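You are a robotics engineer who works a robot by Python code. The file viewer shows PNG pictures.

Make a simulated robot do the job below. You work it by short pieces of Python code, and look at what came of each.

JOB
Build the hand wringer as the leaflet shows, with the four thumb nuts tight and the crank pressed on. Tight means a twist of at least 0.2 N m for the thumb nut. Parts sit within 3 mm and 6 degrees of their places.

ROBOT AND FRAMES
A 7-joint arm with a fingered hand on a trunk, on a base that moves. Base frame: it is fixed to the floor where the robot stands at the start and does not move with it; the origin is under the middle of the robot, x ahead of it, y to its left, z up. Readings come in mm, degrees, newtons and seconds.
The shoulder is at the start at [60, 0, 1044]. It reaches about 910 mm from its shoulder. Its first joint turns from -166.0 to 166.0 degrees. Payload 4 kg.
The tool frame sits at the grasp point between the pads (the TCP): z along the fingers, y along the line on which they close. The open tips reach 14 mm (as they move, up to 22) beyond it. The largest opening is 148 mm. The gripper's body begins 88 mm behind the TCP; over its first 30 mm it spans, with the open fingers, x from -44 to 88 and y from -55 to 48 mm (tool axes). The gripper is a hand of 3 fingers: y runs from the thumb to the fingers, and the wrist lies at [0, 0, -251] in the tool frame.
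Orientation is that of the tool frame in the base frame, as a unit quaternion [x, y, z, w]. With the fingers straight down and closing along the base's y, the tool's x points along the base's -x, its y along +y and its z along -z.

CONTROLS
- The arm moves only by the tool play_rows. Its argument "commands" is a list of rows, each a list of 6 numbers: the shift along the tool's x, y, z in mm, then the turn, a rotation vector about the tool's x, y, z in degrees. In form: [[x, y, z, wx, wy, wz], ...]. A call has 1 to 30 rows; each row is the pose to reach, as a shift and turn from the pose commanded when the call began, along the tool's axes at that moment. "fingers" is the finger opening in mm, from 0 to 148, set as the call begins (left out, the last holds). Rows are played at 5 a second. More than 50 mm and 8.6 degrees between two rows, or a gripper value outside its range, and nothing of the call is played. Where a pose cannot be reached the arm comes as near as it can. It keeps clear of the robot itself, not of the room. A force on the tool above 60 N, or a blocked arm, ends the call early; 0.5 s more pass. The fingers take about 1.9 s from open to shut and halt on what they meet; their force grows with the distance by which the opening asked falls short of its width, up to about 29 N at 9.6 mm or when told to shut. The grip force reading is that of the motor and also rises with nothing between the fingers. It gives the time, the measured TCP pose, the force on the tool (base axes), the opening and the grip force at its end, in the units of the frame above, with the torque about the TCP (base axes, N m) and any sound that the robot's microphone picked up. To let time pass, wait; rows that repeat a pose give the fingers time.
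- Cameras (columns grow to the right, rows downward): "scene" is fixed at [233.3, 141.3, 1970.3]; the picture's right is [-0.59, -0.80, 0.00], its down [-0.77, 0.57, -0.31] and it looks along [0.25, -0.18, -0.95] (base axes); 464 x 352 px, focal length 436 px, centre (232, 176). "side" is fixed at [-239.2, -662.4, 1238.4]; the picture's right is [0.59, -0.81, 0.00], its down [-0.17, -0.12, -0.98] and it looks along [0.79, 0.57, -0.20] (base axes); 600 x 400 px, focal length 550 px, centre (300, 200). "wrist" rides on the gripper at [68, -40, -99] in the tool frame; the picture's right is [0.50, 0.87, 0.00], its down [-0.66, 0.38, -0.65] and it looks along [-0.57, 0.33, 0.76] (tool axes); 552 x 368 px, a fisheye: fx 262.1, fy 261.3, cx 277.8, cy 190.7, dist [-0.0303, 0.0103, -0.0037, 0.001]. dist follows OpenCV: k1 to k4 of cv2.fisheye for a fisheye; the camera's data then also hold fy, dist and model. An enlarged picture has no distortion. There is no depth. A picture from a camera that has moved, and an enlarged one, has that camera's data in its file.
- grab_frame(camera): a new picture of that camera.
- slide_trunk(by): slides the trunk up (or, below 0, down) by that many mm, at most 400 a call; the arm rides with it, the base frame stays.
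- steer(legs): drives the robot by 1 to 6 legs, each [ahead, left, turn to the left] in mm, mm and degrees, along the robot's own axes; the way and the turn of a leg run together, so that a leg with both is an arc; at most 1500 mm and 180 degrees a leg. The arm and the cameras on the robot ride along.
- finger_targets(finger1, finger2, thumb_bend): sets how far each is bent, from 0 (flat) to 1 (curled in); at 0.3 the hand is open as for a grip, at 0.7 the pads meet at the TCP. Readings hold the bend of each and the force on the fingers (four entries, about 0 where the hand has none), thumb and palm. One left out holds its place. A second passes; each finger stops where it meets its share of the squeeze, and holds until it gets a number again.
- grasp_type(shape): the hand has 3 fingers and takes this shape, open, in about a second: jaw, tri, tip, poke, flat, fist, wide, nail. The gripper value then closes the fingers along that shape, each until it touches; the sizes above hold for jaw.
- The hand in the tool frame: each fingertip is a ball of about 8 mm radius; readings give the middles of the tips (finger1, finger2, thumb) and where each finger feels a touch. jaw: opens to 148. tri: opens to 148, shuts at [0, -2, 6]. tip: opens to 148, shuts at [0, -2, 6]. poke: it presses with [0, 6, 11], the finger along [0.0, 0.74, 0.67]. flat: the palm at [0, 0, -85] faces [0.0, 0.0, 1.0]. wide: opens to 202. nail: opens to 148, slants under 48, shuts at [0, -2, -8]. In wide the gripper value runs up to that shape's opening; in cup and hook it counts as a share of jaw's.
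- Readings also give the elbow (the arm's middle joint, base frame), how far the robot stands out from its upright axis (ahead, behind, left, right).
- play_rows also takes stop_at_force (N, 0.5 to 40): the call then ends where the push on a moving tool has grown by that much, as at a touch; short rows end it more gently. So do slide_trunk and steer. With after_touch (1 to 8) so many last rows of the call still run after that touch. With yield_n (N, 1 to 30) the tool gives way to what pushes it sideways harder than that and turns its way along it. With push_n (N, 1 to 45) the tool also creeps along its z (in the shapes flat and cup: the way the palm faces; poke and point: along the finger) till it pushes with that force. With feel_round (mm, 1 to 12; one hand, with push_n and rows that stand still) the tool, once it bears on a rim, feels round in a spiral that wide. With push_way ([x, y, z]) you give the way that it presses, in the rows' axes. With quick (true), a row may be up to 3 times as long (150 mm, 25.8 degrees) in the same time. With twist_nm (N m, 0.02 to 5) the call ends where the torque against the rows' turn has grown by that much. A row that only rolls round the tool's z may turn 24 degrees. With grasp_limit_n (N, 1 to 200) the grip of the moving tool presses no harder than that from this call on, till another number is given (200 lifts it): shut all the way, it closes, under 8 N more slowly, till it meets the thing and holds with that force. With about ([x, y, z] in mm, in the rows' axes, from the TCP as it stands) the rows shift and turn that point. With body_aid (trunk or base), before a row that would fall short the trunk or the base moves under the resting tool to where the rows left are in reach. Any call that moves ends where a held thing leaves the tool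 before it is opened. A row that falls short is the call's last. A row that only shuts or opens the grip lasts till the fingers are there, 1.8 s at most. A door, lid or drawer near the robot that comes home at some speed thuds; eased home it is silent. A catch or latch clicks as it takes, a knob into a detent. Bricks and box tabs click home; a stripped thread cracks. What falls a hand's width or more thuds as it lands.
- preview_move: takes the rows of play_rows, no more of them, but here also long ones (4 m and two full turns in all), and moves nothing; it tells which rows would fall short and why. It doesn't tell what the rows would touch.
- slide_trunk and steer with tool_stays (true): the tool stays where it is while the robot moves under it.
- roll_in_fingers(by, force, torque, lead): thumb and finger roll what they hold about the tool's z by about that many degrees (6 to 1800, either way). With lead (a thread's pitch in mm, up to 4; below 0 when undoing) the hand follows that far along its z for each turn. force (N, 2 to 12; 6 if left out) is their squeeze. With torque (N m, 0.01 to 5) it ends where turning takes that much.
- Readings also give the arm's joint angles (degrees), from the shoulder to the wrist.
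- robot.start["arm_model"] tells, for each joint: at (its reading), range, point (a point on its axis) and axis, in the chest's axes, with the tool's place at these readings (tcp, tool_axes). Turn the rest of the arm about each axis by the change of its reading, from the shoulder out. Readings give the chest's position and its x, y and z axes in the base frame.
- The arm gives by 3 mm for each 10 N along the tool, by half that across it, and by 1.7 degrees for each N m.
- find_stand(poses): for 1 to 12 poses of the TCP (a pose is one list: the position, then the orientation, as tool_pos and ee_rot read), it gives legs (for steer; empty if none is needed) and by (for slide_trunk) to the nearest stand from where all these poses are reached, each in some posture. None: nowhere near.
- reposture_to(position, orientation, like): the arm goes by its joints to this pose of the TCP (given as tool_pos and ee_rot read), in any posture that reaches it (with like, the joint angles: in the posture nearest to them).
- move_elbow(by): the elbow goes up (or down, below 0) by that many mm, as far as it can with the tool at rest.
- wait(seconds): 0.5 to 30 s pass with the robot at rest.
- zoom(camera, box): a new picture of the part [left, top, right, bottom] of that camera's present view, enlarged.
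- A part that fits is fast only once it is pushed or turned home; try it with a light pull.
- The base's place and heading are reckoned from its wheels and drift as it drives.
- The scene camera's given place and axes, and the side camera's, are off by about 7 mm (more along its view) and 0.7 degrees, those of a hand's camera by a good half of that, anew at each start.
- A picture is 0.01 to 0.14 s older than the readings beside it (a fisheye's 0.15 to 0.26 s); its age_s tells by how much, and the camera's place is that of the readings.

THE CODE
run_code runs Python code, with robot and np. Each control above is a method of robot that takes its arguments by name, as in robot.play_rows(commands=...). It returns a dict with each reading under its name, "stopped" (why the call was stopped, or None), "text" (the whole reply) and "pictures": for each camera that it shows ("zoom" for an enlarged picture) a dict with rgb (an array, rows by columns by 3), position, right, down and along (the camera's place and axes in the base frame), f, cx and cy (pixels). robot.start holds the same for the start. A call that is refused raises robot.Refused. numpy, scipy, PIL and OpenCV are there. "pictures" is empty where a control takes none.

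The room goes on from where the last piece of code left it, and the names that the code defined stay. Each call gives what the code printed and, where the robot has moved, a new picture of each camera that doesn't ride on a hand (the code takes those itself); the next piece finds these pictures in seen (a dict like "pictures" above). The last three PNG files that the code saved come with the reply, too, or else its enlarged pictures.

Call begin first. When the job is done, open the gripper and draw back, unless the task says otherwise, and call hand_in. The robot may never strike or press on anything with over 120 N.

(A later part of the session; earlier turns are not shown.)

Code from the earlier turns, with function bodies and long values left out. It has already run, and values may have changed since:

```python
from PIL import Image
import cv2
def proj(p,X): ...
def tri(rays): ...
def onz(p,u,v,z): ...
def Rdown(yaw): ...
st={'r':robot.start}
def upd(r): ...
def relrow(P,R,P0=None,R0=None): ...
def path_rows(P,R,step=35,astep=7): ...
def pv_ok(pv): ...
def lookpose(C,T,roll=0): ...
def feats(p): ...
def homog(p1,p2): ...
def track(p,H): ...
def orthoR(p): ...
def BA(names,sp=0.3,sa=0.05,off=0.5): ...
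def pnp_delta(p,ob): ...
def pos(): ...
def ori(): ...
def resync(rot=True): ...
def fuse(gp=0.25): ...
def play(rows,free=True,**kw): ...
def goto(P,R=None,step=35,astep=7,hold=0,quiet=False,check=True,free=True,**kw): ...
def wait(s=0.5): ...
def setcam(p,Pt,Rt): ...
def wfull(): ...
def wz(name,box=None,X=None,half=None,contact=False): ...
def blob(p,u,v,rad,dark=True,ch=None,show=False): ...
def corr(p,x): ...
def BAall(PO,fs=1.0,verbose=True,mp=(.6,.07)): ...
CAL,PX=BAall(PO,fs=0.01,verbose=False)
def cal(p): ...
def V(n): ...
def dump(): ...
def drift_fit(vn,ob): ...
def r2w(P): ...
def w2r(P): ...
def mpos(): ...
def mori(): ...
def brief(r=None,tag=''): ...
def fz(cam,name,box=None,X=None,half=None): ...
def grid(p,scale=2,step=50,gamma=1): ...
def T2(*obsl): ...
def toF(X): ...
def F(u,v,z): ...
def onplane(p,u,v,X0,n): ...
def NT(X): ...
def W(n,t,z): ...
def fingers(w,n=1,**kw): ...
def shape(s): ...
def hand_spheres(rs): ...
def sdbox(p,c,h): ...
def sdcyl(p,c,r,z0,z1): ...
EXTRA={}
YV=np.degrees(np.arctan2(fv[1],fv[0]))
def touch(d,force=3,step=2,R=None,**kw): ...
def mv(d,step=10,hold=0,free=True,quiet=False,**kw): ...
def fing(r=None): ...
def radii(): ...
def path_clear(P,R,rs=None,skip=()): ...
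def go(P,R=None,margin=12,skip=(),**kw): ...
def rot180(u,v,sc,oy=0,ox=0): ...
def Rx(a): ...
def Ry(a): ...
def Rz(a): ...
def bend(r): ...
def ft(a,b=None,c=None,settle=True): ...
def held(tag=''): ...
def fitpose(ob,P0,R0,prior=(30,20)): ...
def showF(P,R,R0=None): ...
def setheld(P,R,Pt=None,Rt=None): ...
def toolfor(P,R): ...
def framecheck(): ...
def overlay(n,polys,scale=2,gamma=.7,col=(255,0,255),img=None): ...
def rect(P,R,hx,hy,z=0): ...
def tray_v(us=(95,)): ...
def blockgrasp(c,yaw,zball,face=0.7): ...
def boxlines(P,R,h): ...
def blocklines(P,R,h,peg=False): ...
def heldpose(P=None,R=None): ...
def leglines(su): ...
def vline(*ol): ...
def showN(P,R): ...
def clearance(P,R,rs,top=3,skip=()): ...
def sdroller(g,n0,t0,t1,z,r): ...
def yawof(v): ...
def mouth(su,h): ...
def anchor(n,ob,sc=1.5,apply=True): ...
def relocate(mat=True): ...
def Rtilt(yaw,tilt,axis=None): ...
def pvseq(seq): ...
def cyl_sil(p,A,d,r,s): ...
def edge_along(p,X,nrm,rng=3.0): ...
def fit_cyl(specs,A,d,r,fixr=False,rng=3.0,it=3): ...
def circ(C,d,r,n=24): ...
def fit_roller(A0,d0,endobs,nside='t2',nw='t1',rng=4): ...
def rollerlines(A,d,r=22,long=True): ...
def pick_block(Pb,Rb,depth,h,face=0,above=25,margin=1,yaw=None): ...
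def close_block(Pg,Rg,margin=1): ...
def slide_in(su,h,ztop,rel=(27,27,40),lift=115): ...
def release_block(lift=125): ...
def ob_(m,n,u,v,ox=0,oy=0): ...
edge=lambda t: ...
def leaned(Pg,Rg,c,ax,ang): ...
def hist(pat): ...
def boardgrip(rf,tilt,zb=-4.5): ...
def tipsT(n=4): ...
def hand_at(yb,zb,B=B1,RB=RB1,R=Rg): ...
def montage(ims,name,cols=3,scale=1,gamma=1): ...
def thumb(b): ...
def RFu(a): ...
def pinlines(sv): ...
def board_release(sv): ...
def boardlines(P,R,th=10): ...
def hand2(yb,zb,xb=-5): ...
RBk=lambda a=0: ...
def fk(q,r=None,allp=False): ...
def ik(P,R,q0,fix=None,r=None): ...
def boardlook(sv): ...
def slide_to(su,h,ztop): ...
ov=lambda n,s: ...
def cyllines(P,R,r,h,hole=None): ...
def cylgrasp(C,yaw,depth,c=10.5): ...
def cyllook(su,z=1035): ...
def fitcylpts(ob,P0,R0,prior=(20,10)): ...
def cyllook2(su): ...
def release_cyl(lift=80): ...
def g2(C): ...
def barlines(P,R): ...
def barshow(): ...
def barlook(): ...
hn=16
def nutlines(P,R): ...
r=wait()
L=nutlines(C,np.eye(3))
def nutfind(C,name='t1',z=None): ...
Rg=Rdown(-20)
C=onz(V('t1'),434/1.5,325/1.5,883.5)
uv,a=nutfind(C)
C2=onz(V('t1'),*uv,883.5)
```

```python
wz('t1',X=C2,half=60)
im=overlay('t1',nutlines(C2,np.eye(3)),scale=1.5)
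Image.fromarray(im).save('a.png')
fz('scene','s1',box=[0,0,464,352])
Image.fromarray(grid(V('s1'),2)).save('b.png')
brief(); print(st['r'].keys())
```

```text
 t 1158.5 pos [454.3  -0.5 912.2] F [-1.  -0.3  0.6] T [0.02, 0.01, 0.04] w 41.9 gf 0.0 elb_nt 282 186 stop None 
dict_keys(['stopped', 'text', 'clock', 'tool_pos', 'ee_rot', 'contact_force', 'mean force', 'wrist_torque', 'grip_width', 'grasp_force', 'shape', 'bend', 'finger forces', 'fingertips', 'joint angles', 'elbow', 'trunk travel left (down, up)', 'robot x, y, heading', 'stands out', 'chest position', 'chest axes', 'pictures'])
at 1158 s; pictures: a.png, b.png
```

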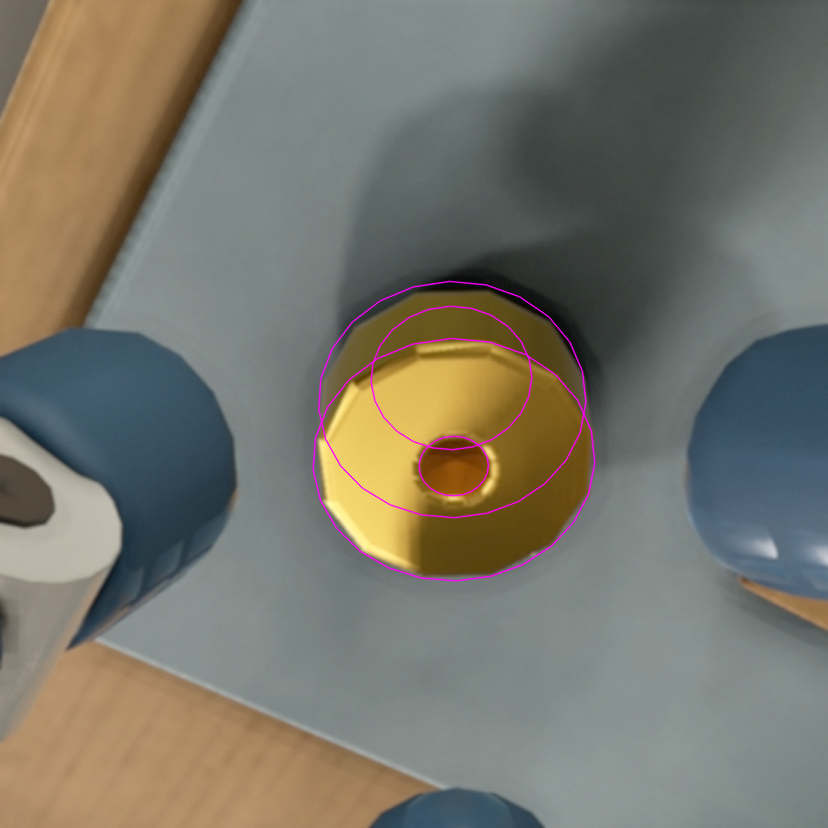

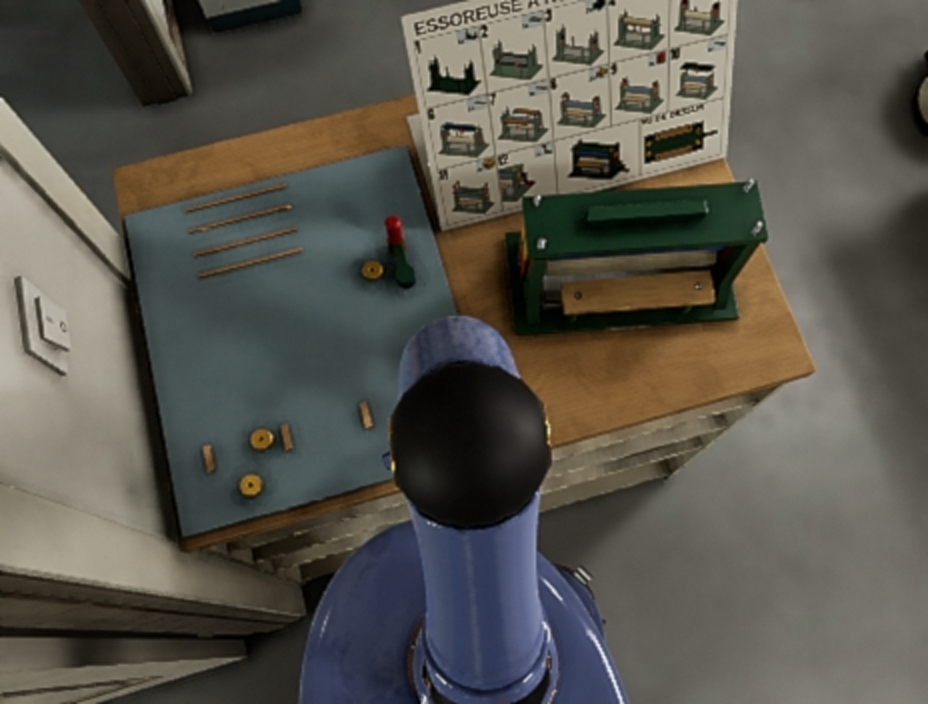

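```python
go(C2+[0,0,2],Rg,step=3,margin=1,stop_at_force=2.5,free=False,hold=2); fing()
wz('t1',X=C2,half=60)
im=overlay('t1',nutlines(C2,np.eye(3)),scale=1.5)
Image.fromarray(im).save('a.png')
```

```text
t 1161.0 pos [453.8   0.7 886.9] F [ 0.   0.2 -0.3] T [0.01, -0.02, 0.01] w 41.9 gf 0.1 elb_nt 313 179 stop None 
   w 41.9 gf 0.1 ff [0.0, 0.1, 0.0, 0.1, 0.1, 0.0] tips [[24.9, 15.1, 6.6], [-24.9, 13.5, 6.0], [0.2, -29.1, 6.8]] touch None F [-0.12, 0.39, 0.51]
at 1161 s; pictures: scene, side, a.png
```

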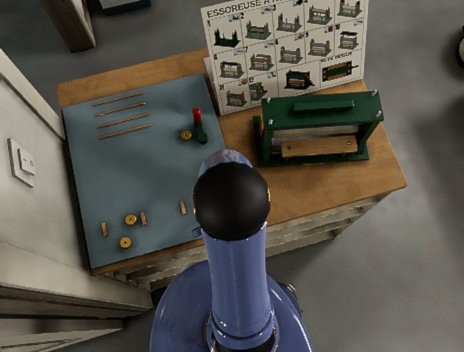

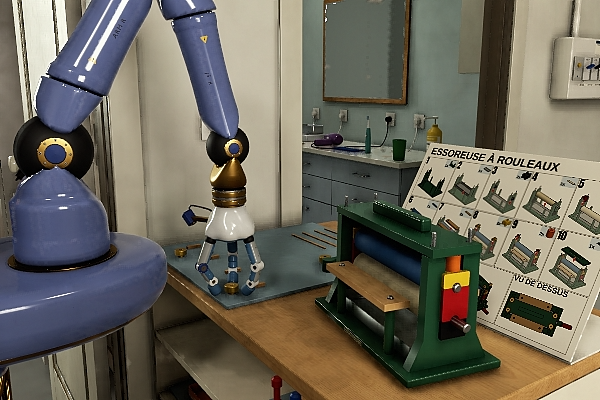

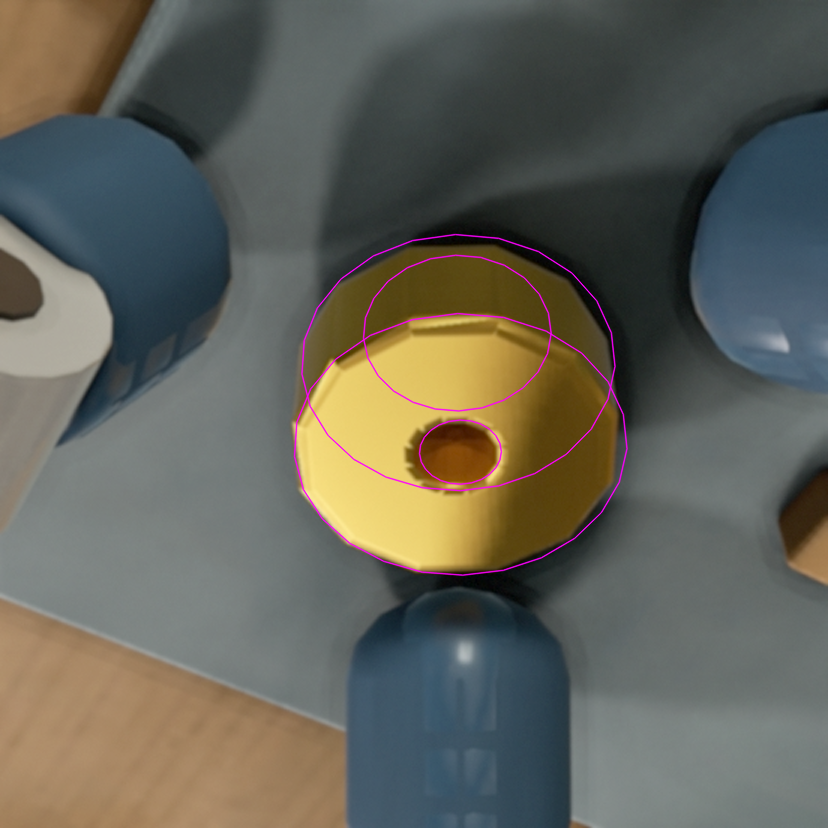

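```python
r=fingers(30,n=2); r=fingers(0,n=6,grasp_limit_n=8); brief(); fing()
wz('t1',X=C2,half=60)
im=overlay('t1',nutlines(C2,np.eye(3)),scale=1.5)
Image.fromarray(im).save('a.png')
```

```text
t 1163.4 pos [453.8   0.7 886.7] F [-0.3 -0.1 -0.2] T [0.02, -0.01, -0.01] w 20.2 gf 5.8 elb_nt 313 179 stop None 
   w 20.2 gf 5.8 ff [5.0, 5.4, 0.0, 0.1, 5.1, 0.0] tips [[15.3, 9.0, 6.2], [-15.4, 9.1, 5.9], [0.0, -19.7, 5.8]] touch [[11.1, 6.1, 6.5], [-9.6, 6.0, 6.1], [0.0, -12.4, 5.2]] F [-0.1, -0.06, 0.22]
at 1163 s; pictures: scene, side, a.png
```

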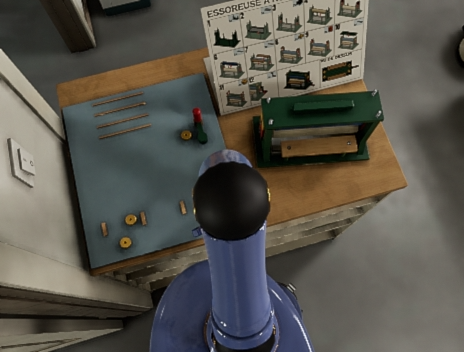

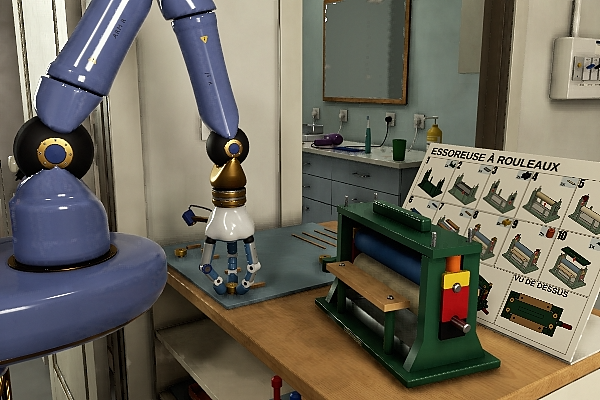

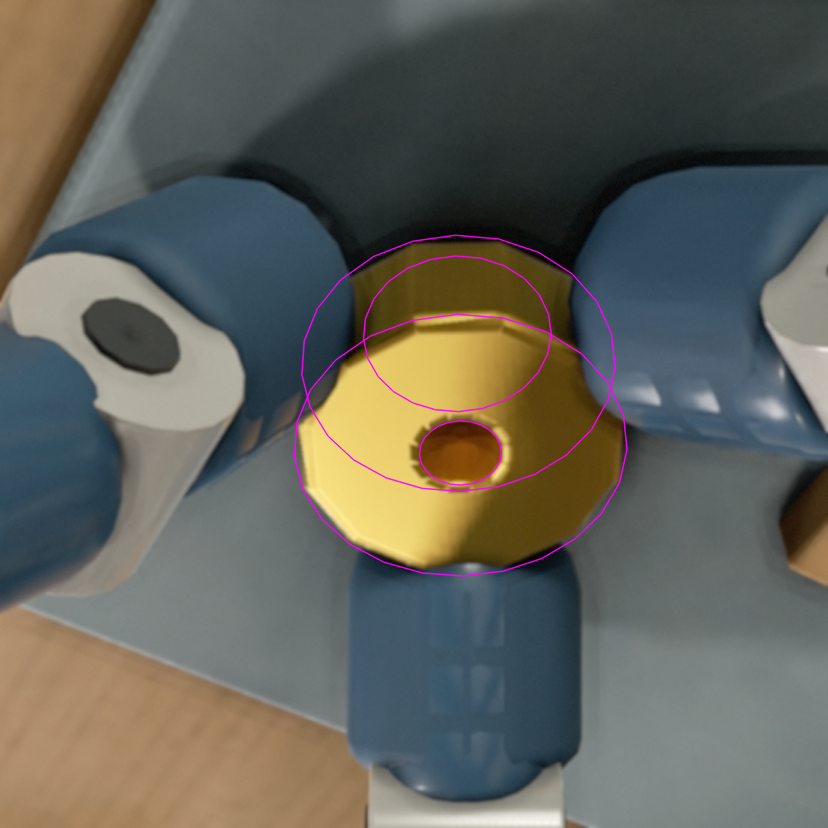

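```python
go(pos()+[0,0,24],step=8,margin=0,free=False); fing()
go(pos()+[0,0,120],step=30,margin=0); fing()
print(st['r']['joint angles'])
print(EXTRA.keys())
```

```text
t 1164.5 pos [452.7   0.9 910.7] F [-0.3  0.1 -1. ] T [0.0, -0.02, -0.02] w 20.1 gf 5.5 elb_nt 284 185 stop None 
   w 20.1 gf 5.5 ff [4.4, 5.4, 0.1, 0.0, 5.2, 0.1] tips [[15.3, 9.0, 6.2], [-15.4, 9.4, 6.3], [0.0, -19.7, 5.8]] touch [[10.8, 5.4, 6.2], [-11.0, 6.1, 5.5], [0.0, -13.6, 5.5]] F [-0.3, 0.1, -1.0]
 t 1165.6 pos [ 453.    -0.7 1030.1] F [-0.4  0.1 -0.9] T [0.04, -0.01, 0.0] w 20.7 gf 8.4 elb_nt 173 201 stop None 
   w 20.7 gf 8.4 ff [6.2, 7.2, 0.0, 0.0, 7.1, 0.0] tips [[15.3, 9.0, 6.2], [-15.0, 8.7, 5.9], [-0.2, -17.2, 5.7]] touch [[10.6, 5.9, 5.5], [-11.7, 5.2, 6.7], [0.1, -12.7, 6.5]] F [-0.4, 0.1, -0.9]
[8.1, -3.2, -0.5, 137.7, 0.0, 45.3, -9.4]
dict_keys(['crank', 'nutA', 'nutB', 'nutC', 'creamF', 'redF', 'blueF', 'boardFf', 'boardFb', 'batten0', 'batten1', 'batten2', 'batten3', 'yelF', 'bufR', 'bufL', 'barF'])
at 1166 s; pictures: scene, side
```

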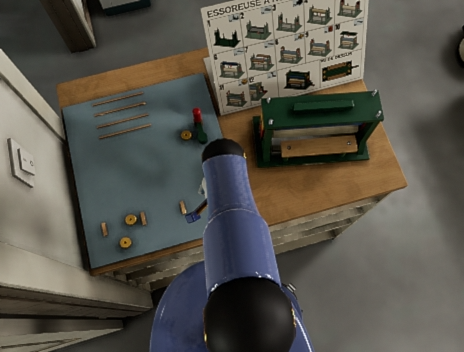

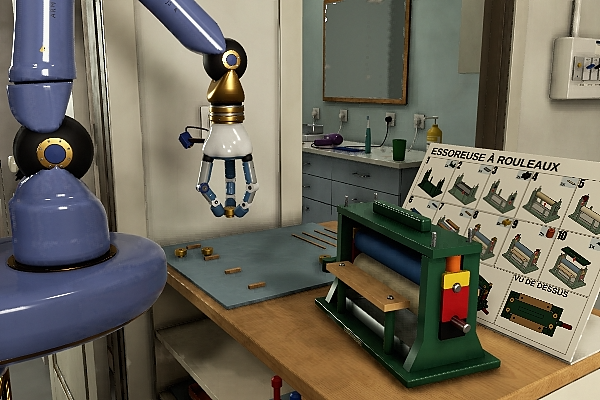

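```python
q0=np.array(st['r']['joint angles'])
STUD={'LF':F(-125,-28,1058.3),'LB':F(-125,28,1058.3),'RF':F(125,-28,1058.3),'RB':F(125,28,1058.3)}
for k,S in STUD.items():
    for dz in (0,45):
        q,e=ik(S+[0,0,dz],Rdown(YV),q0,fix=(2,0)); print(k,dz,np.round(NT(S)),q.round(0),round(e,2))
print(robot.start['arm_model'] if 0 else [j['range'] for j in robot.start['arm_model']['joints']] if 'joints' in robot.start['arm_model'] else robot.start['arm_model'].keys())
for yaw in range(-180,181,30):
    print(yaw,[clearance(STUD[k],Rdown(YV+yaw),[30,30,30],2,skip=('stud%+d%+d'%(-1 if k[0]=='L' else 1,-1 if k[1]=='F' else 1),)) for k in ('LF',)])
```

```text
LF 0 [ 571.   11. 1058.] [ 24.  22.  -0.  98.  -0.  60. -13.] 0.0
LF 45 [ 571.   11. 1058.] [ 24.  20.  -0.  93.  -0.  67. -13.] 0.0
LB 0 [ 626.   -0. 1058.] [ 23.  31.  -0.  84.  -0.  65. -11.] 0.0
LB 45 [ 626.   -0. 1058.] [ 23.  29.  -0.  79.  -0.  72. -11.] 0.0
RF 0 [ 520. -234. 1058.] [ 49.  41.  -0.  66.  -0.  73. -38.] 0.0
RF 45 [ 520. -234. 1058.] [ 49.  40.  -0.  60.  -0.  80. -38.] 0.0
RB 0 [ 575. -245. 1058.] [ 46.  52.  -0.  46.  -0.  82. -35.] 0.0
RB 45 [ 575. -245. 1058.] [ 46.  53.  -0.  37.  -0.  90. -35.] 0.0
dict_keys(['at', 'range', 'point', 'axis', 'slides', 'tcp', 'tool_axes'])
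-180 [[(4.1, 'barF', 22), (4.6, 'stud-1+1', 22)]]
-150 [[(4.1, 'barF', 2), (17.1, 'bufL', 22)]]
-120 [[(4.1, 'barF', 2), (22.0, 'leg-1-1', 12)]]
-90 [[(4.1, 'barF', 2), (17.1, 'bufL', 2)]]
-60 [[(4.1, 'barF', 2), (4.6, 'stud-1+1', 2)]]
-30 [[(4.1, 'barF', 2), (17.1, 'bufL', 2)]]
0 [[(4.1, 'barF', 12), (22.0, 'leg-1-1', 22)]]
30 [[(4.1, 'barF', 12), (17.1, 'bufL', 12)]]
60 [[(4.1, 'barF', 12), (4.6, 'stud-1+1', 12)]]
90 [[(4.1, 'barF', 12), (17.1, 'bufL', 12)]]
120 [[(4.1, 'barF', 22), (22.0, 'leg-1-1', 2)]]
150 [[(4.1, 'barF', 22), (17.1, 'bufL', 22)]]
180 [[(4.1, 'barF', 22), (4.6, 'stud-1+1', 22)]]
at 1166 s; pictures: none, as the robot has not moved
```

```python
S=STUD['LF']; Rn=Rdown(YV+120)
go(np.r_[pos()[:2],1125],step=30,quiet=True)
go(np.r_[S[:2],1125],Rn,step=25,astep=8); fing()
go(S+[0,0,45],Rn,step=8,hold=3); wait(); fing(); print(st['r']['joint angles'])
def studlines(S): return [circ(S,np.array([0,0,1.]),3),circ(S-[0,0,18.1],np.array([0,0,1.]),3),[S]]
def heldnut(z=2.6):
    return pos()+ori()@np.array([0,0,z]),ori()@np.diag([1,-1,-1])
wz('t1',X=pos()+[0,0,-25],half=55); fz('side','d1',X=S+[0,0,20],half=34)
L=nutlines(*heldnut())+sum([studlines(s) for s in STUD.values()],[])
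Image.fromarray(overlay('t1',L,scale=1.5)).save('a.png'); Image.fromarray(overlay('d1',L,scale=1.5)).save('b.png')
```

```text
t 1170.2 pos [ 537.7 -189.5 1125.5] F [ 0.2  0.2 -0.9] T [0.01, 0.0, -0.01] w 22.1 gf 5.4 elb_nt 285 154 stop None 
   w 22.1 gf 5.4 ff [6.3, 6.8, 0.0, 0.0, 7.0, 0.1] tips [[15.3, 8.8, 4.6], [-15.3, 8.6, 5.6], [-0.6, -18.1, 5.1]] touch [[11.3, 6.7, 4.8], [-11.2, 5.9, 6.6], [-0.6, -12.8, 4.6]] F [0.2, 0.2, -0.9]
 t 1171.5 pos [ 537.8 -188.2 1102.4] F [ 0.   0.4 -0.5] T [-0.02, 0.0, -0.01] w 21.9 gf 5.4 elb_nt 292 152 stop None 
   w 21.9 gf 5.6 ff [4.6, 5.3, 0.0, 0.0, 5.0, 0.0] tips [[16.3, 8.5, 6.5], [-15.3, 8.6, 5.6], [-0.4, -19.8, 6.3]] touch [[11.3, 5.9, 6.6], [-11.0, 6.2, 6.2], [0.3, -12.6, 6.4]] F [0.0, 0.28, -0.41]
[19.1, 19.3, -6.4, 94.4, 2.3, 66.3, -134.6]
at 1172 s; pictures: scene, side, a.png, b.png
```

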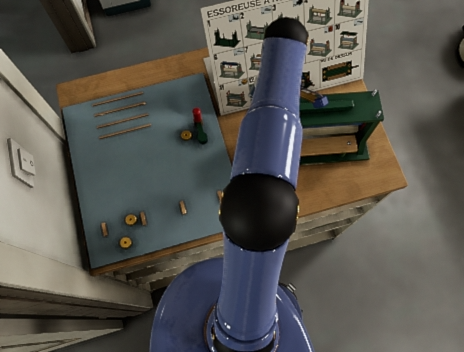

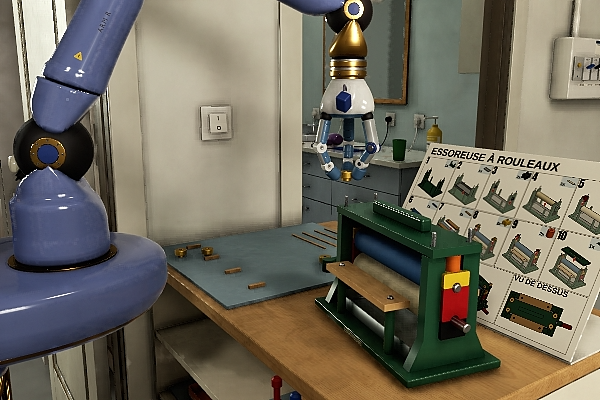

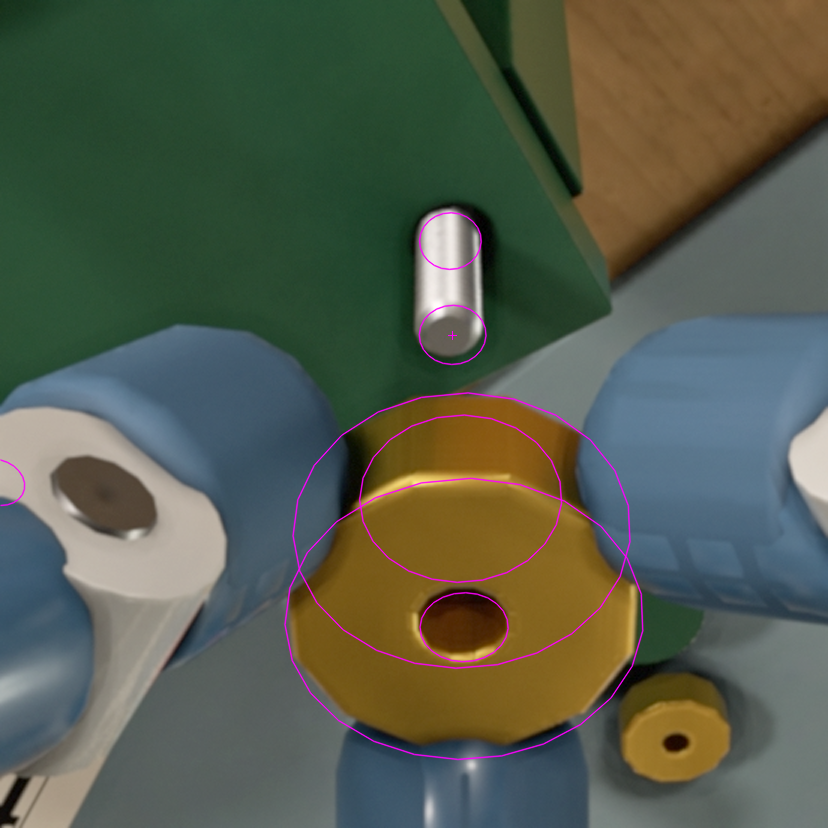

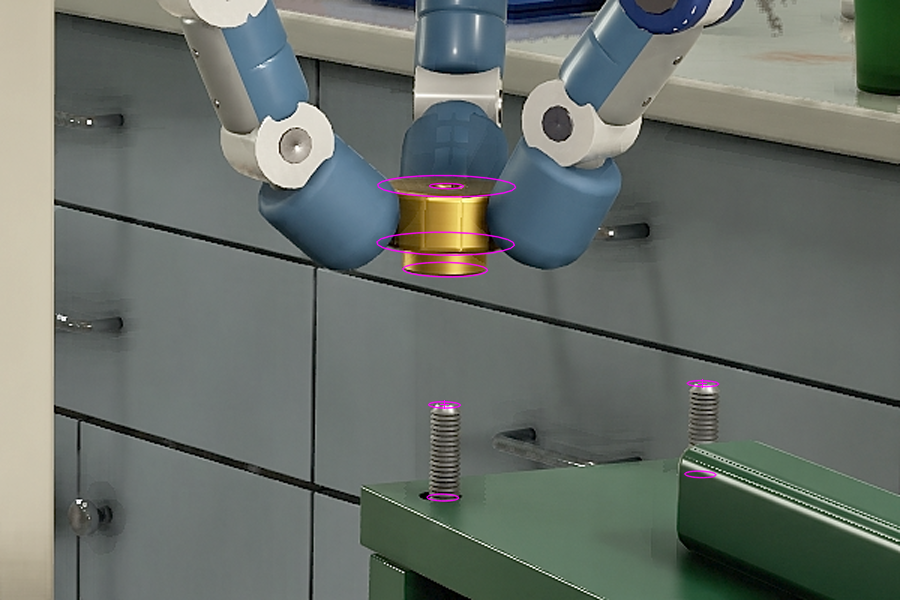

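```python
go(S+[0,0,24],Rn,step=5,hold=2,free=False,margin=0,skip=('stud-1-1',))
r=touch([0,0,-10],force=2,step=0.7); wait(); brief(); fing()
wz('t1',X=pos()+[0,0,-15],half=55); fz('side','d1',X=S+[0,0,8],half=34)
L=nutlines(*heldnut())+sum([studlines(s) for s in STUD.values()],[])
Image.fromarray(overlay('t1',L,scale=1.5)).save('a.png'); Image.fromarray(overlay('d1',[],scale=1.5)).save('b.png')
```

```text
t 1173.5 pos [ 538.3 -189.1 1082.4] F [ 0.5  0.6 -0.5] T [0.0, -0.01, 0.0] w 21.9 gf 5.4 elb_nt 293 148 stop None 
 t 1176.6 pos [ 538.9 -190.6 1074.8] F [ 0.1  1.9 -1.2] T [0.04, 0.01, -0.02] w 21.9 gf 6.3 elb_nt 298 143 stop stopped in row 13: the force on the tool changed by as much as was asked; the commanded pose now lies on the row's line, as far along as the tool got {'stopped in row 13': "the force on the tool changed by as much as was asked; the commanded pose now lies on the row's line, as far along as the tool got"}
 t 1177.1 pos [ 538.9 -190.6 1074.9] F [-0.7  2.  -1.1] T [-0.01, 0.01, -0.01] w 21.9 gf 5.4 elb_nt 298 143 stop None 
   w 21.9 gf 5.4 ff [5.4, 5.9, 0.0, 0.1, 5.0, 0.0] tips [[16.3, 8.5, 6.5], [-15.3, 8.6, 5.6], [-0.4, -19.8, 6.3]] touch [[11.0, 6.6, 6.0], [-9.3, 5.9, 6.9], [0.2, -13.6, 4.5]] F [-0.31, 1.13, -1.09]
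at 1177 s; pictures: scene, side, a.png, b.png
```

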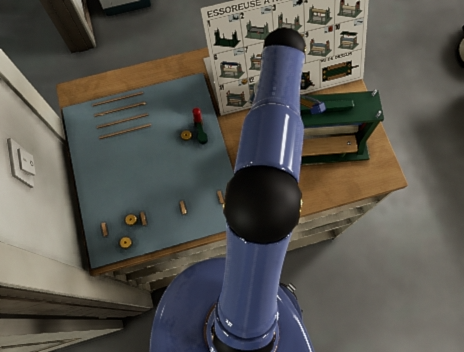

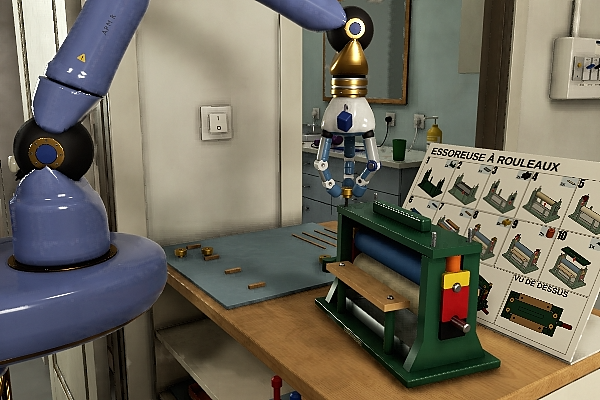

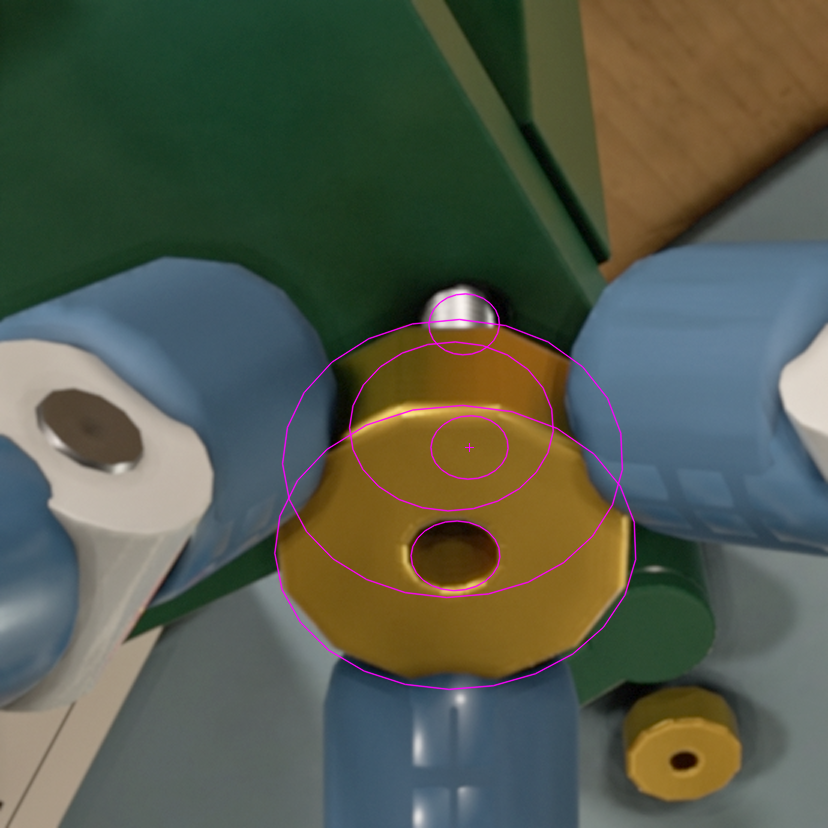

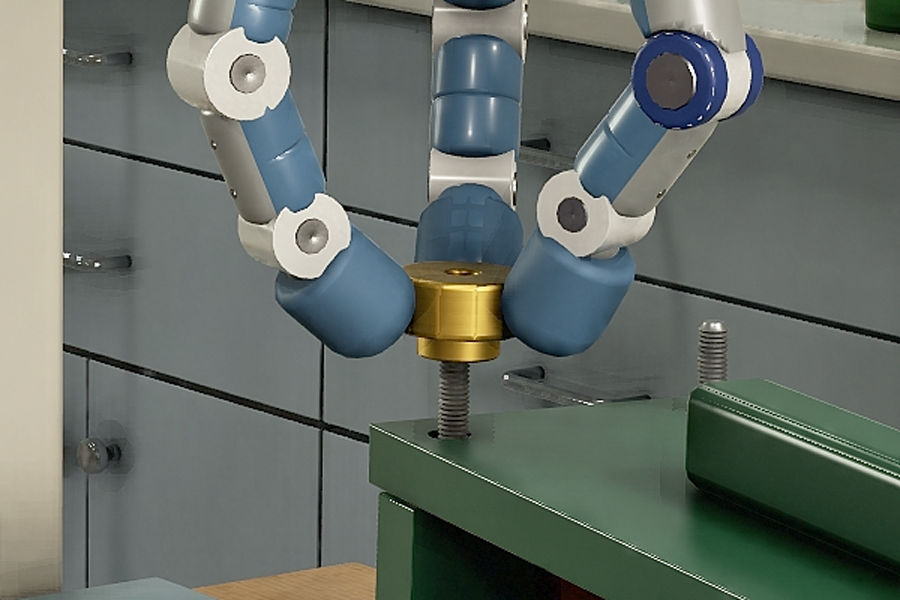

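```python
def rel(d,n=2,**kw):
    d=ori().T@np.array(d,float); return play([list(d)+[0,0,0]]*n,free=False,**kw)
def mf(s=1.0):
    r=wait(s); return np.array(r['mean force'])
rel([-.3,.9,0],3); print(mf())
r=touch([0,0,-12],force=2.5,step=0.6); print(mf()); brief(); fing()
fz('side','d1',X=S+[0,0,8],half=34)
Image.fromarray(overlay('d1',[],scale=1.5)).save('b.png')
```

```text
[ 0.2  0.  -0.4]
 t 1183.1 pos [ 538.5 -188.3 1062.5] F [ 0.3 -0.4 -0.1] T [-0.02, -0.01, 0.0] w 21.6 gf 6.2 elb_nt 301 147 stop None 
[ 0.2  0.  -0.3]
 t 1184.1 pos [ 538.5 -188.3 1062.5] F [-0.3  1.  -0.3] T [-0.03, -0.01, -0.02] w 21.6 gf 5.8 elb_nt 301 147 stop None 
   w 21.6 gf 5.8 ff [4.5, 5.2, 0.0, 0.0, 5.3, 0.0] tips [[16.3, 8.5, 6.5], [-16.0, 9.4, 6.5], [0.2, -17.3, 5.7]] touch [[10.6, 5.4, 5.8], [-11.2, 6.2, 5.0], [0.1, -13.2, 6.4]] F [0.2, 0.01, -0.27]
at 1184 s; pictures: scene, side, b.png
```

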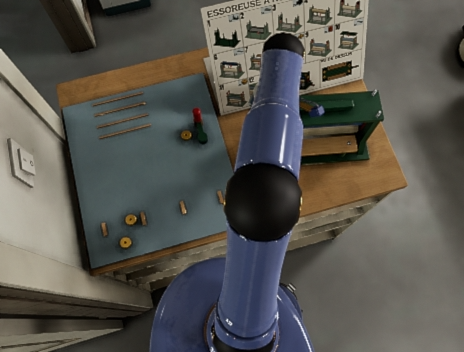

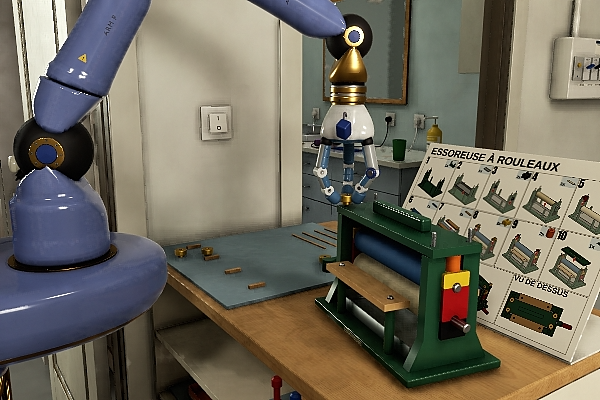

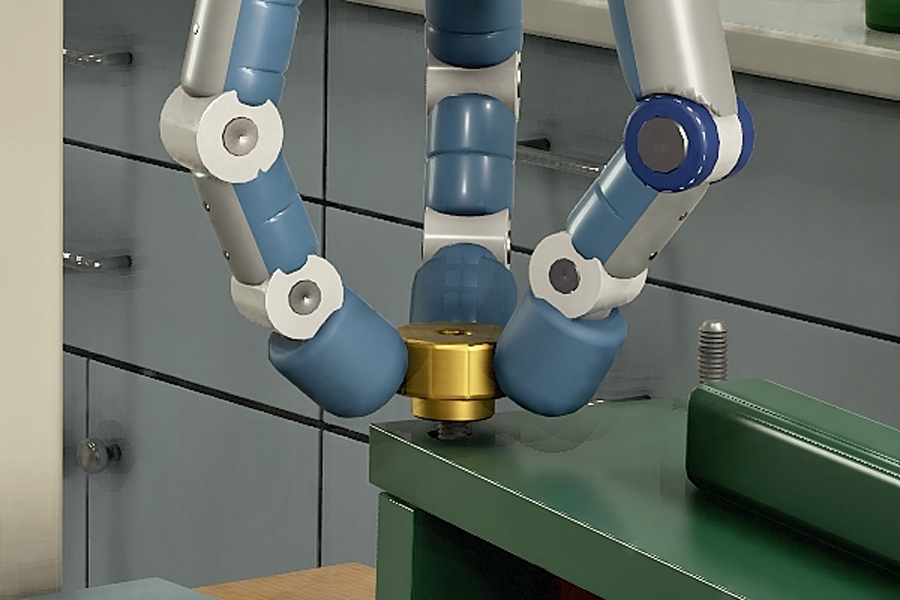

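```python
r=touch([0,0,-6],force=2.5,step=0.4); print(mf()); brief(); fing()
fz('side','d1',X=S+[0,0,-8],half=20)
Image.fromarray(overlay('d1',[],scale=1.5)).save('b.png')
wz('t1',X=pos()+[0,0,-10],half=55)
Image.fromarray(overlay('t1',[],scale=1.5)).save('a.png')
```

```text
t 1184.9 pos [ 538.2 -189.8 1061.4] F [ 0.2 -0.7 -1.6] T [0.03, -0.05, 0.0] w 21.6 gf 5.6 elb_nt 299 143 stop stopped in row 2: the force on the tool changed by as much as was asked; the commanded pose now lies on the row's line, as far along as the tool got {'stopped in row 2': "the force on the tool changed by as much as was asked; the commanded pose now lies on the row's line, as far along as the tool got"}
[-0.2 -0.5 -1.6]
 t 1185.9 pos [ 538.2 -189.9 1061.4] F [-0.2 -0.5 -1.1] T [-0.01, 0.0, -0.02] w 21.6 gf 6.3 elb_nt 299 143 stop None 
   w 21.6 gf 6.3 ff [4.5, 5.2, 0.1, 0.0, 5.2, 0.0] tips [[16.3, 8.5, 6.5], [-15.1, 9.3, 6.9], [-0.9, -17.5, 6.3]] touch [[11.2, 5.9, 5.7], [-10.4, 6.6, 5.8], [0.3, -13.1, 6.1]] F [-0.2, -0.45, -1.56]
at 1186 s; pictures: scene, side, b.png, a.png
```

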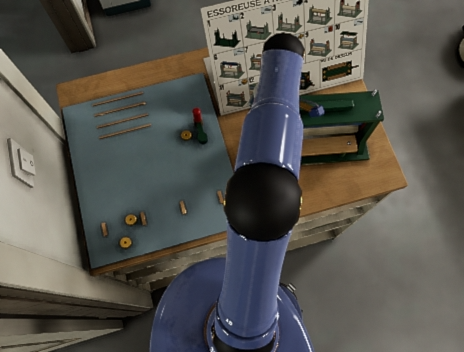

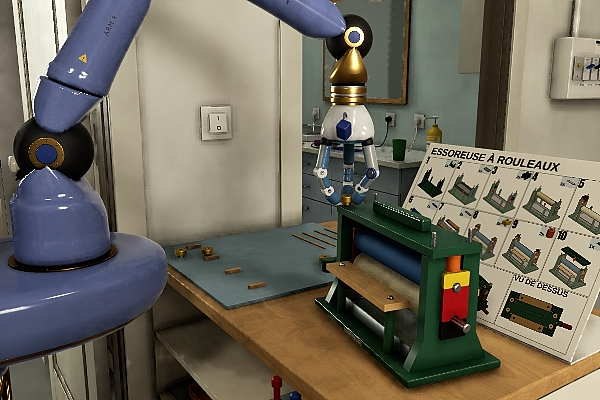

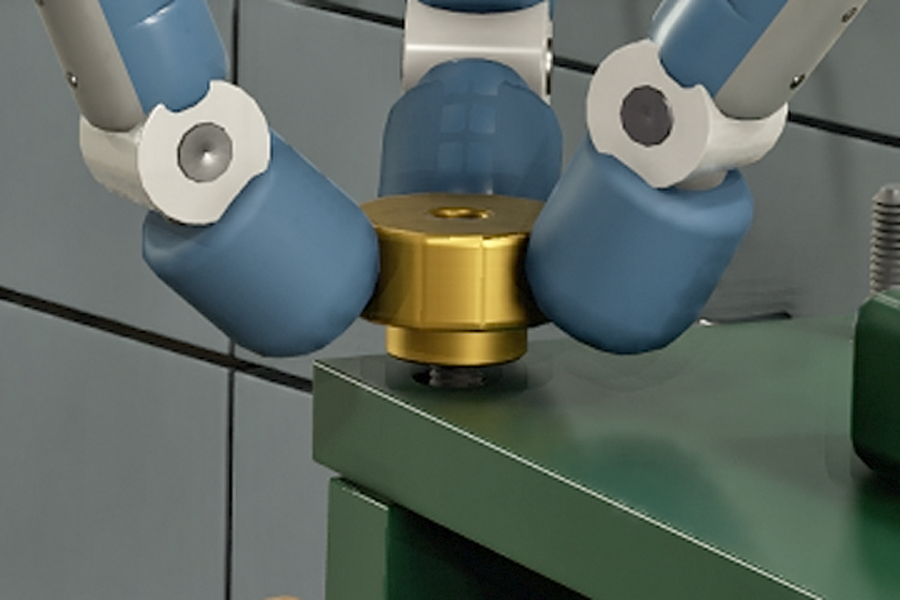

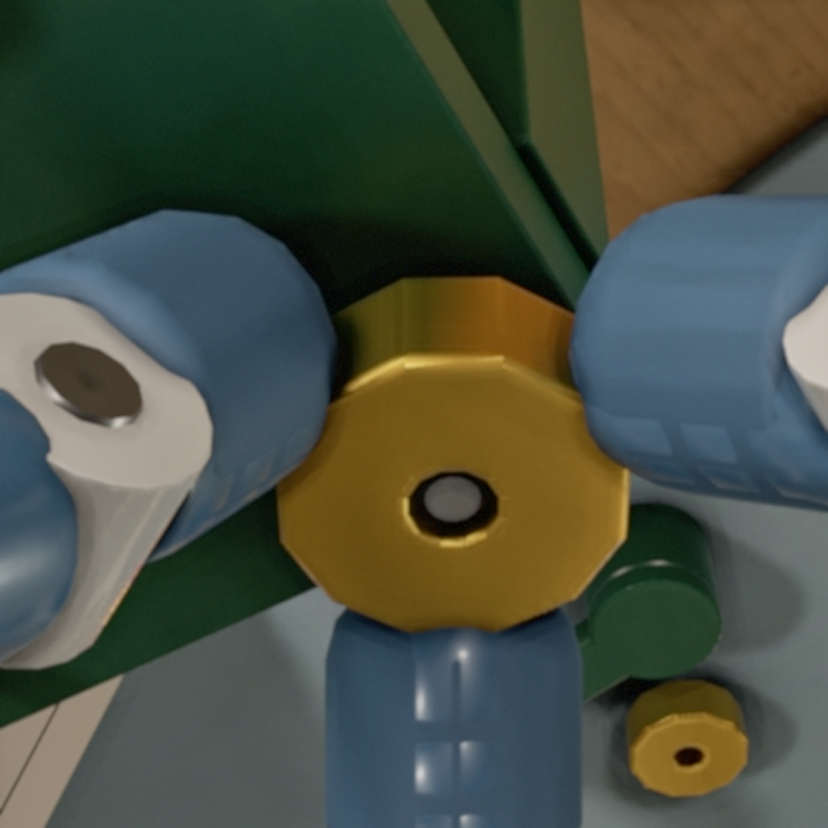

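```python
def turn(a,step=12,lead=1.0,tw=0.12,**kw):
    n=int(np.ceil(abs(a)/step)); rows=[[0,0,lead*a*k/n/360,0,0,a*k/n] for k in range(1,n+1)]
    if tw: kw['twist_nm']=tw
    y0=yawof(mori()); r=play(rows,free=False,**kw)
    print('turn',a,'yaw',round(y0,1),'->',round(yawof(mori()),1),'j7',r['joint angles'][6],'z',mpos().round(1),'F',r['contact_force'],'T',r['wrist_torque'],'ff',r['finger forces'][:5],'stop',r['stopped'], r.get('sound',''))
    return r
for k in range(4):
    r=turn(60)
    if r['stopped']: break
print(mf()); print(r['text'])
fz('side','d1',X=S+[0,0,-8],half=20)
Image.fromarray(overlay('d1',[],scale=1.5)).save('b.png')
wz('t1',X=pos()+[0,0,-10],half=55)
Image.fromarray(overlay('t1',[],scale=1.5)).save('a.png')
```

```text
Traceback (most recent call last):
  File "code204", line 8, in <module>
    r=turn(60)
  File "code204", line 5, in turn
    print('turn',a,'yaw',round(y0,1),'->',round(yawof(mori()),1),'j7',r['joint angles'][6],'z',mpos().round(1),'F',r['contact_force'],'T',r['wrist_torque'],'ff',r['finger forces'][:5],'stop',r['stopped'], r.get('sound',''))
                         ~~~~~^^^^^^
TypeError: type numpy.ndarray doesn't define __round__ method
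at 1187 s; pictures: scene, side
```

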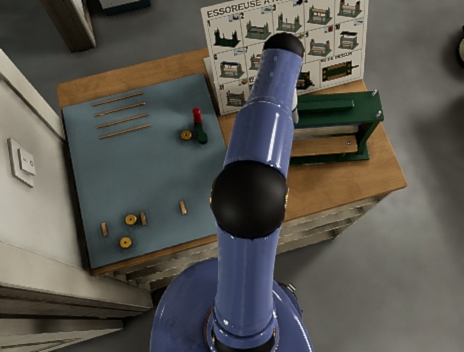

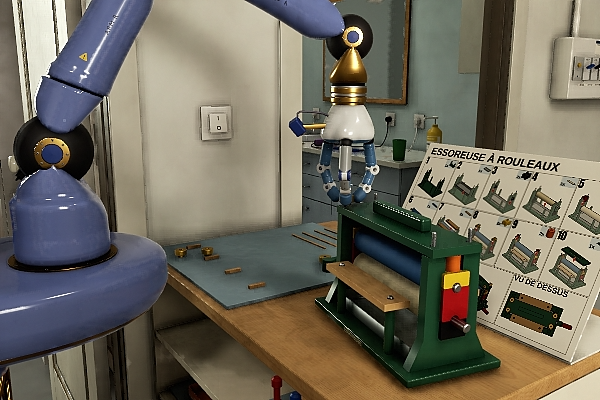

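```python
print(st['r']['text'])
def yw(R): return float(np.degrees(np.arctan2(-R[1,0],-R[0,0])))
def turn(a,step=12,lead=1.0,tw=0.12,**kw):
    n=int(np.ceil(abs(a)/step)); rows=[[0,0,lead*a*k/n/360,0,0,a*k/n] for k in range(1,n+1)]
    if tw: kw['twist_nm']=tw
    y0=yw(mori()); r=play(rows,free=False,**kw)
    print('turn',a,'yaw',round(y0,1),'->',round(yw(mori()),1),'j7',r['joint angles'][6],'p',mpos().round(1),'F',r['contact_force'],'T',r['wrist_torque'],'ff',r['finger forces'][:5],'stop',r['stopped'], r.get('sound',''))
    return r
for k in range(3):
    r=turn(60)
    if r['stopped']: break
print(mf())
fz('side','d1',X=S+[0,0,-8],half=20)
Image.fromarray(overlay('d1',[],scale=1.5)).save('b.png')
wz('t1',X=pos()+[0,0,-10],half=55)
Image.fromarray(overlay('t1',[],scale=1.5)).save('a.png')
```

```text
clock: 1187.5
tool_pos: [541.1, -185.2, 1061.5]
ee_rot: [0.518, 0.855, 0.0, 0.001]
contact_force: [1.6, -1.4, -2.8]
wrist_torque: [0.04, -0.04, 0.04]
grip_width: 20.8
grasp_force: 8.0
shape: tip
bend: [0.65, 0.64, 0.64]
finger forces: [6.4, 8.7, 0.0, 0.1, 6.5, 0.0]
fingertips: [[16.3, 8.5, 6.5], [-15.2, 10.5, 6.3], [-1.0, -18.2, 5.9]]
touch: [[10.7, 5.8, 5.7], [-10.5, 7.2, 5.8], [0.2, -13.1, 4.7]]
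joint angles: [13.2, 22.2, -13.9, 98.2, 6.0, 60.2, -77.2]
elbow: [343.7, 40.8, 1443.4]
joints allow a turn about the tool's z of: [290.0, -100.0]
trunk travel left (down, up): [-579.0, 11.0]
robot x, y, heading: [158.5, 163.2, -20.8]
stands out: [538.0, 342.0, 311.0, 273.0]
chest position: [159.1, 158.9, 1142.8]
chest axes: [[0.9366, -0.3505, -0.0004], [0.3505, 0.9366, 0.0001], [0.0003, -0.0002, 1.0]]
turn 60 yaw -62.6 -> -122.4 j7 -21.3 p [ 538.7 -189.3 1062.6] F [0.2, 0.1, -2.2] T [-0.01, 0.02, 0.03] ff [5.2, 6.1, 0.0, 0.0, 5.5] stop None 
turn 60 yaw -122.4 -> 177.9 j7 33.0 p [ 538.5 -189.3 1062.5] F [-0.6, -1.0, -2.0] T [0.02, 0.01, 0.02] ff [6.2, 7.6, 0.0, 0.0, 6.5] stop None 
turn 60 yaw 177.9 -> 117.8 j7 86.6 p [ 538.6 -188.9 1062.5] F [-1.7, 1.0, -3.1] T [0.0, 0.01, -0.02] ff [6.9, 7.6, 0.0, 0.0, 6.2] stop None 
[-1.   0.8 -2.7]
at 1193 s; pictures: scene, side, b.png, a.png
```

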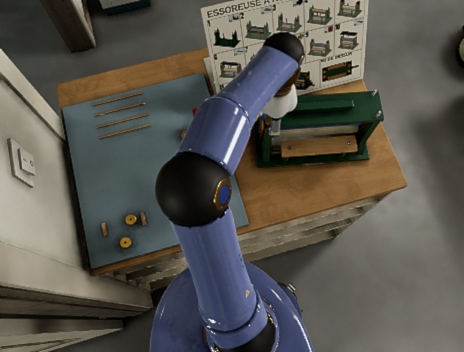

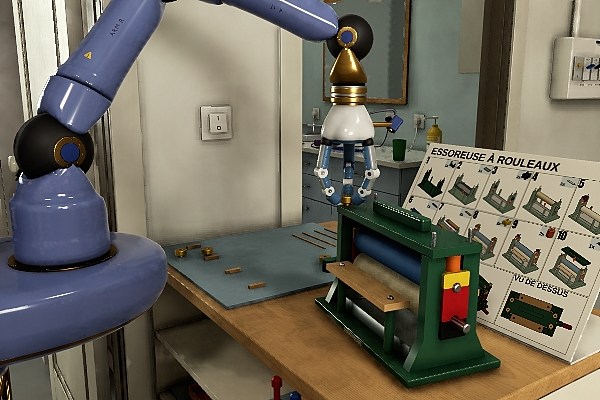

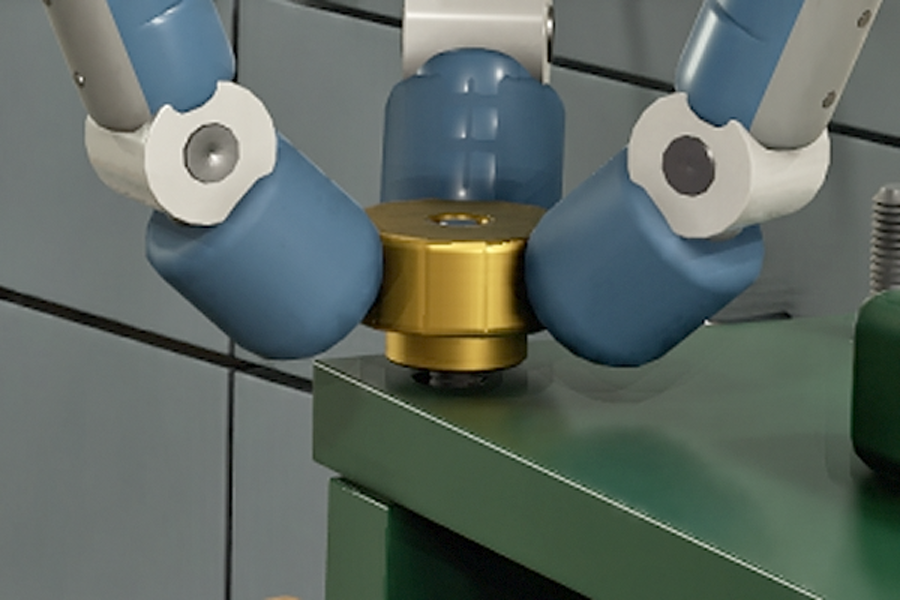

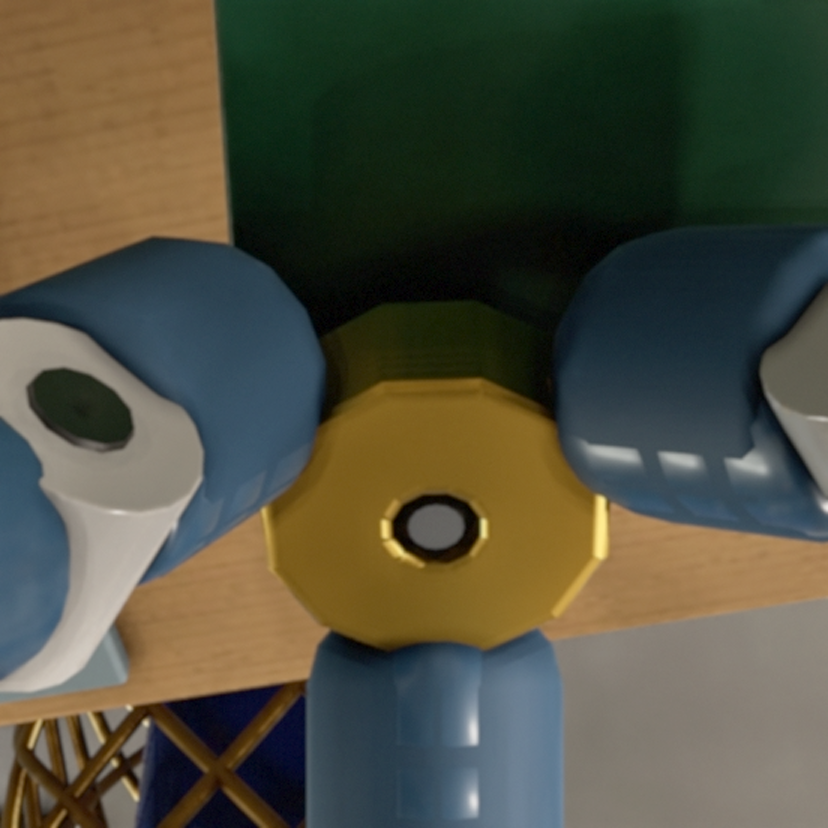

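```python
def nutF(k):
    u=-125 if k[0]=='L' else 125; v=-28 if k[1]=='F' else 28
    return lambda f,g: np.minimum(sdcyl(f,[u,v],13,1045.2,1056.4),sdcyl(f,[u,v],8,1040,1046))
EXTRA['tmp']=nutF('LB')
for r_ in (19,21,23,25,27):
    print(r_,min(clearance(S+[0,0,1],Rdown(YV+y),[r_]*3,1,skip=('stud-1-1','barF'))[0] for y in range(0,120,5)))
EXTRA.pop('tmp')
r=fingers(31,n=4); fing(); print(mf())
rows=[[0,0,.7*k/12,0,0,-20*k] for k in range(1,13)]
r=play(rows[:6],free=False); r=play(rows[:6],free=False);  r=play([[0]*6]*2,free=False); brief(); print(r['joint angles'])
fz('side','d1',X=S+[0,0,-8],half=20)
Image.fromarray(overlay('d1',[],scale=1.5)).save('b.png')
wz('t1',X=pos()+[0,0,-10],half=55)
Image.fromarray(overlay('t1',nutlines(*heldnut()),scale=1.5)).save('a.png')
```

```text
19 (6.2, 'tmp', 12)
21 (5.1, 'tmp', 12)
23 (3.8, 'tmp', 12)
25 (2.7, 'tmp', 12)
27 (1.3, 'tmp', 12)
   w 30.0 gf 0.1 ff [0.1, 0.0, 0.1, 0.1, 0.1, 0.0] tips [[20.2, 10.9, 6.3], [-19.1, 12.2, 5.7], [0.0, -22.9, 6.0]] touch None F [-0.2, 0.04, -0.57]
[-0.1 -0.1  0.2]
 t 1199.1 pos [ 537.9 -189.2 1059.7] F [-0.1 -0.1  0.7] T [0.03, 0.0, 0.01] w 30.4 gf 0.1 elb_nt 300 142 stop None 
[22.2, 22.0, -2.5, 98.1, 1.2, 60.0, -133.6]
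at 1199 s; pictures: scene, side, b.png, a.png
```

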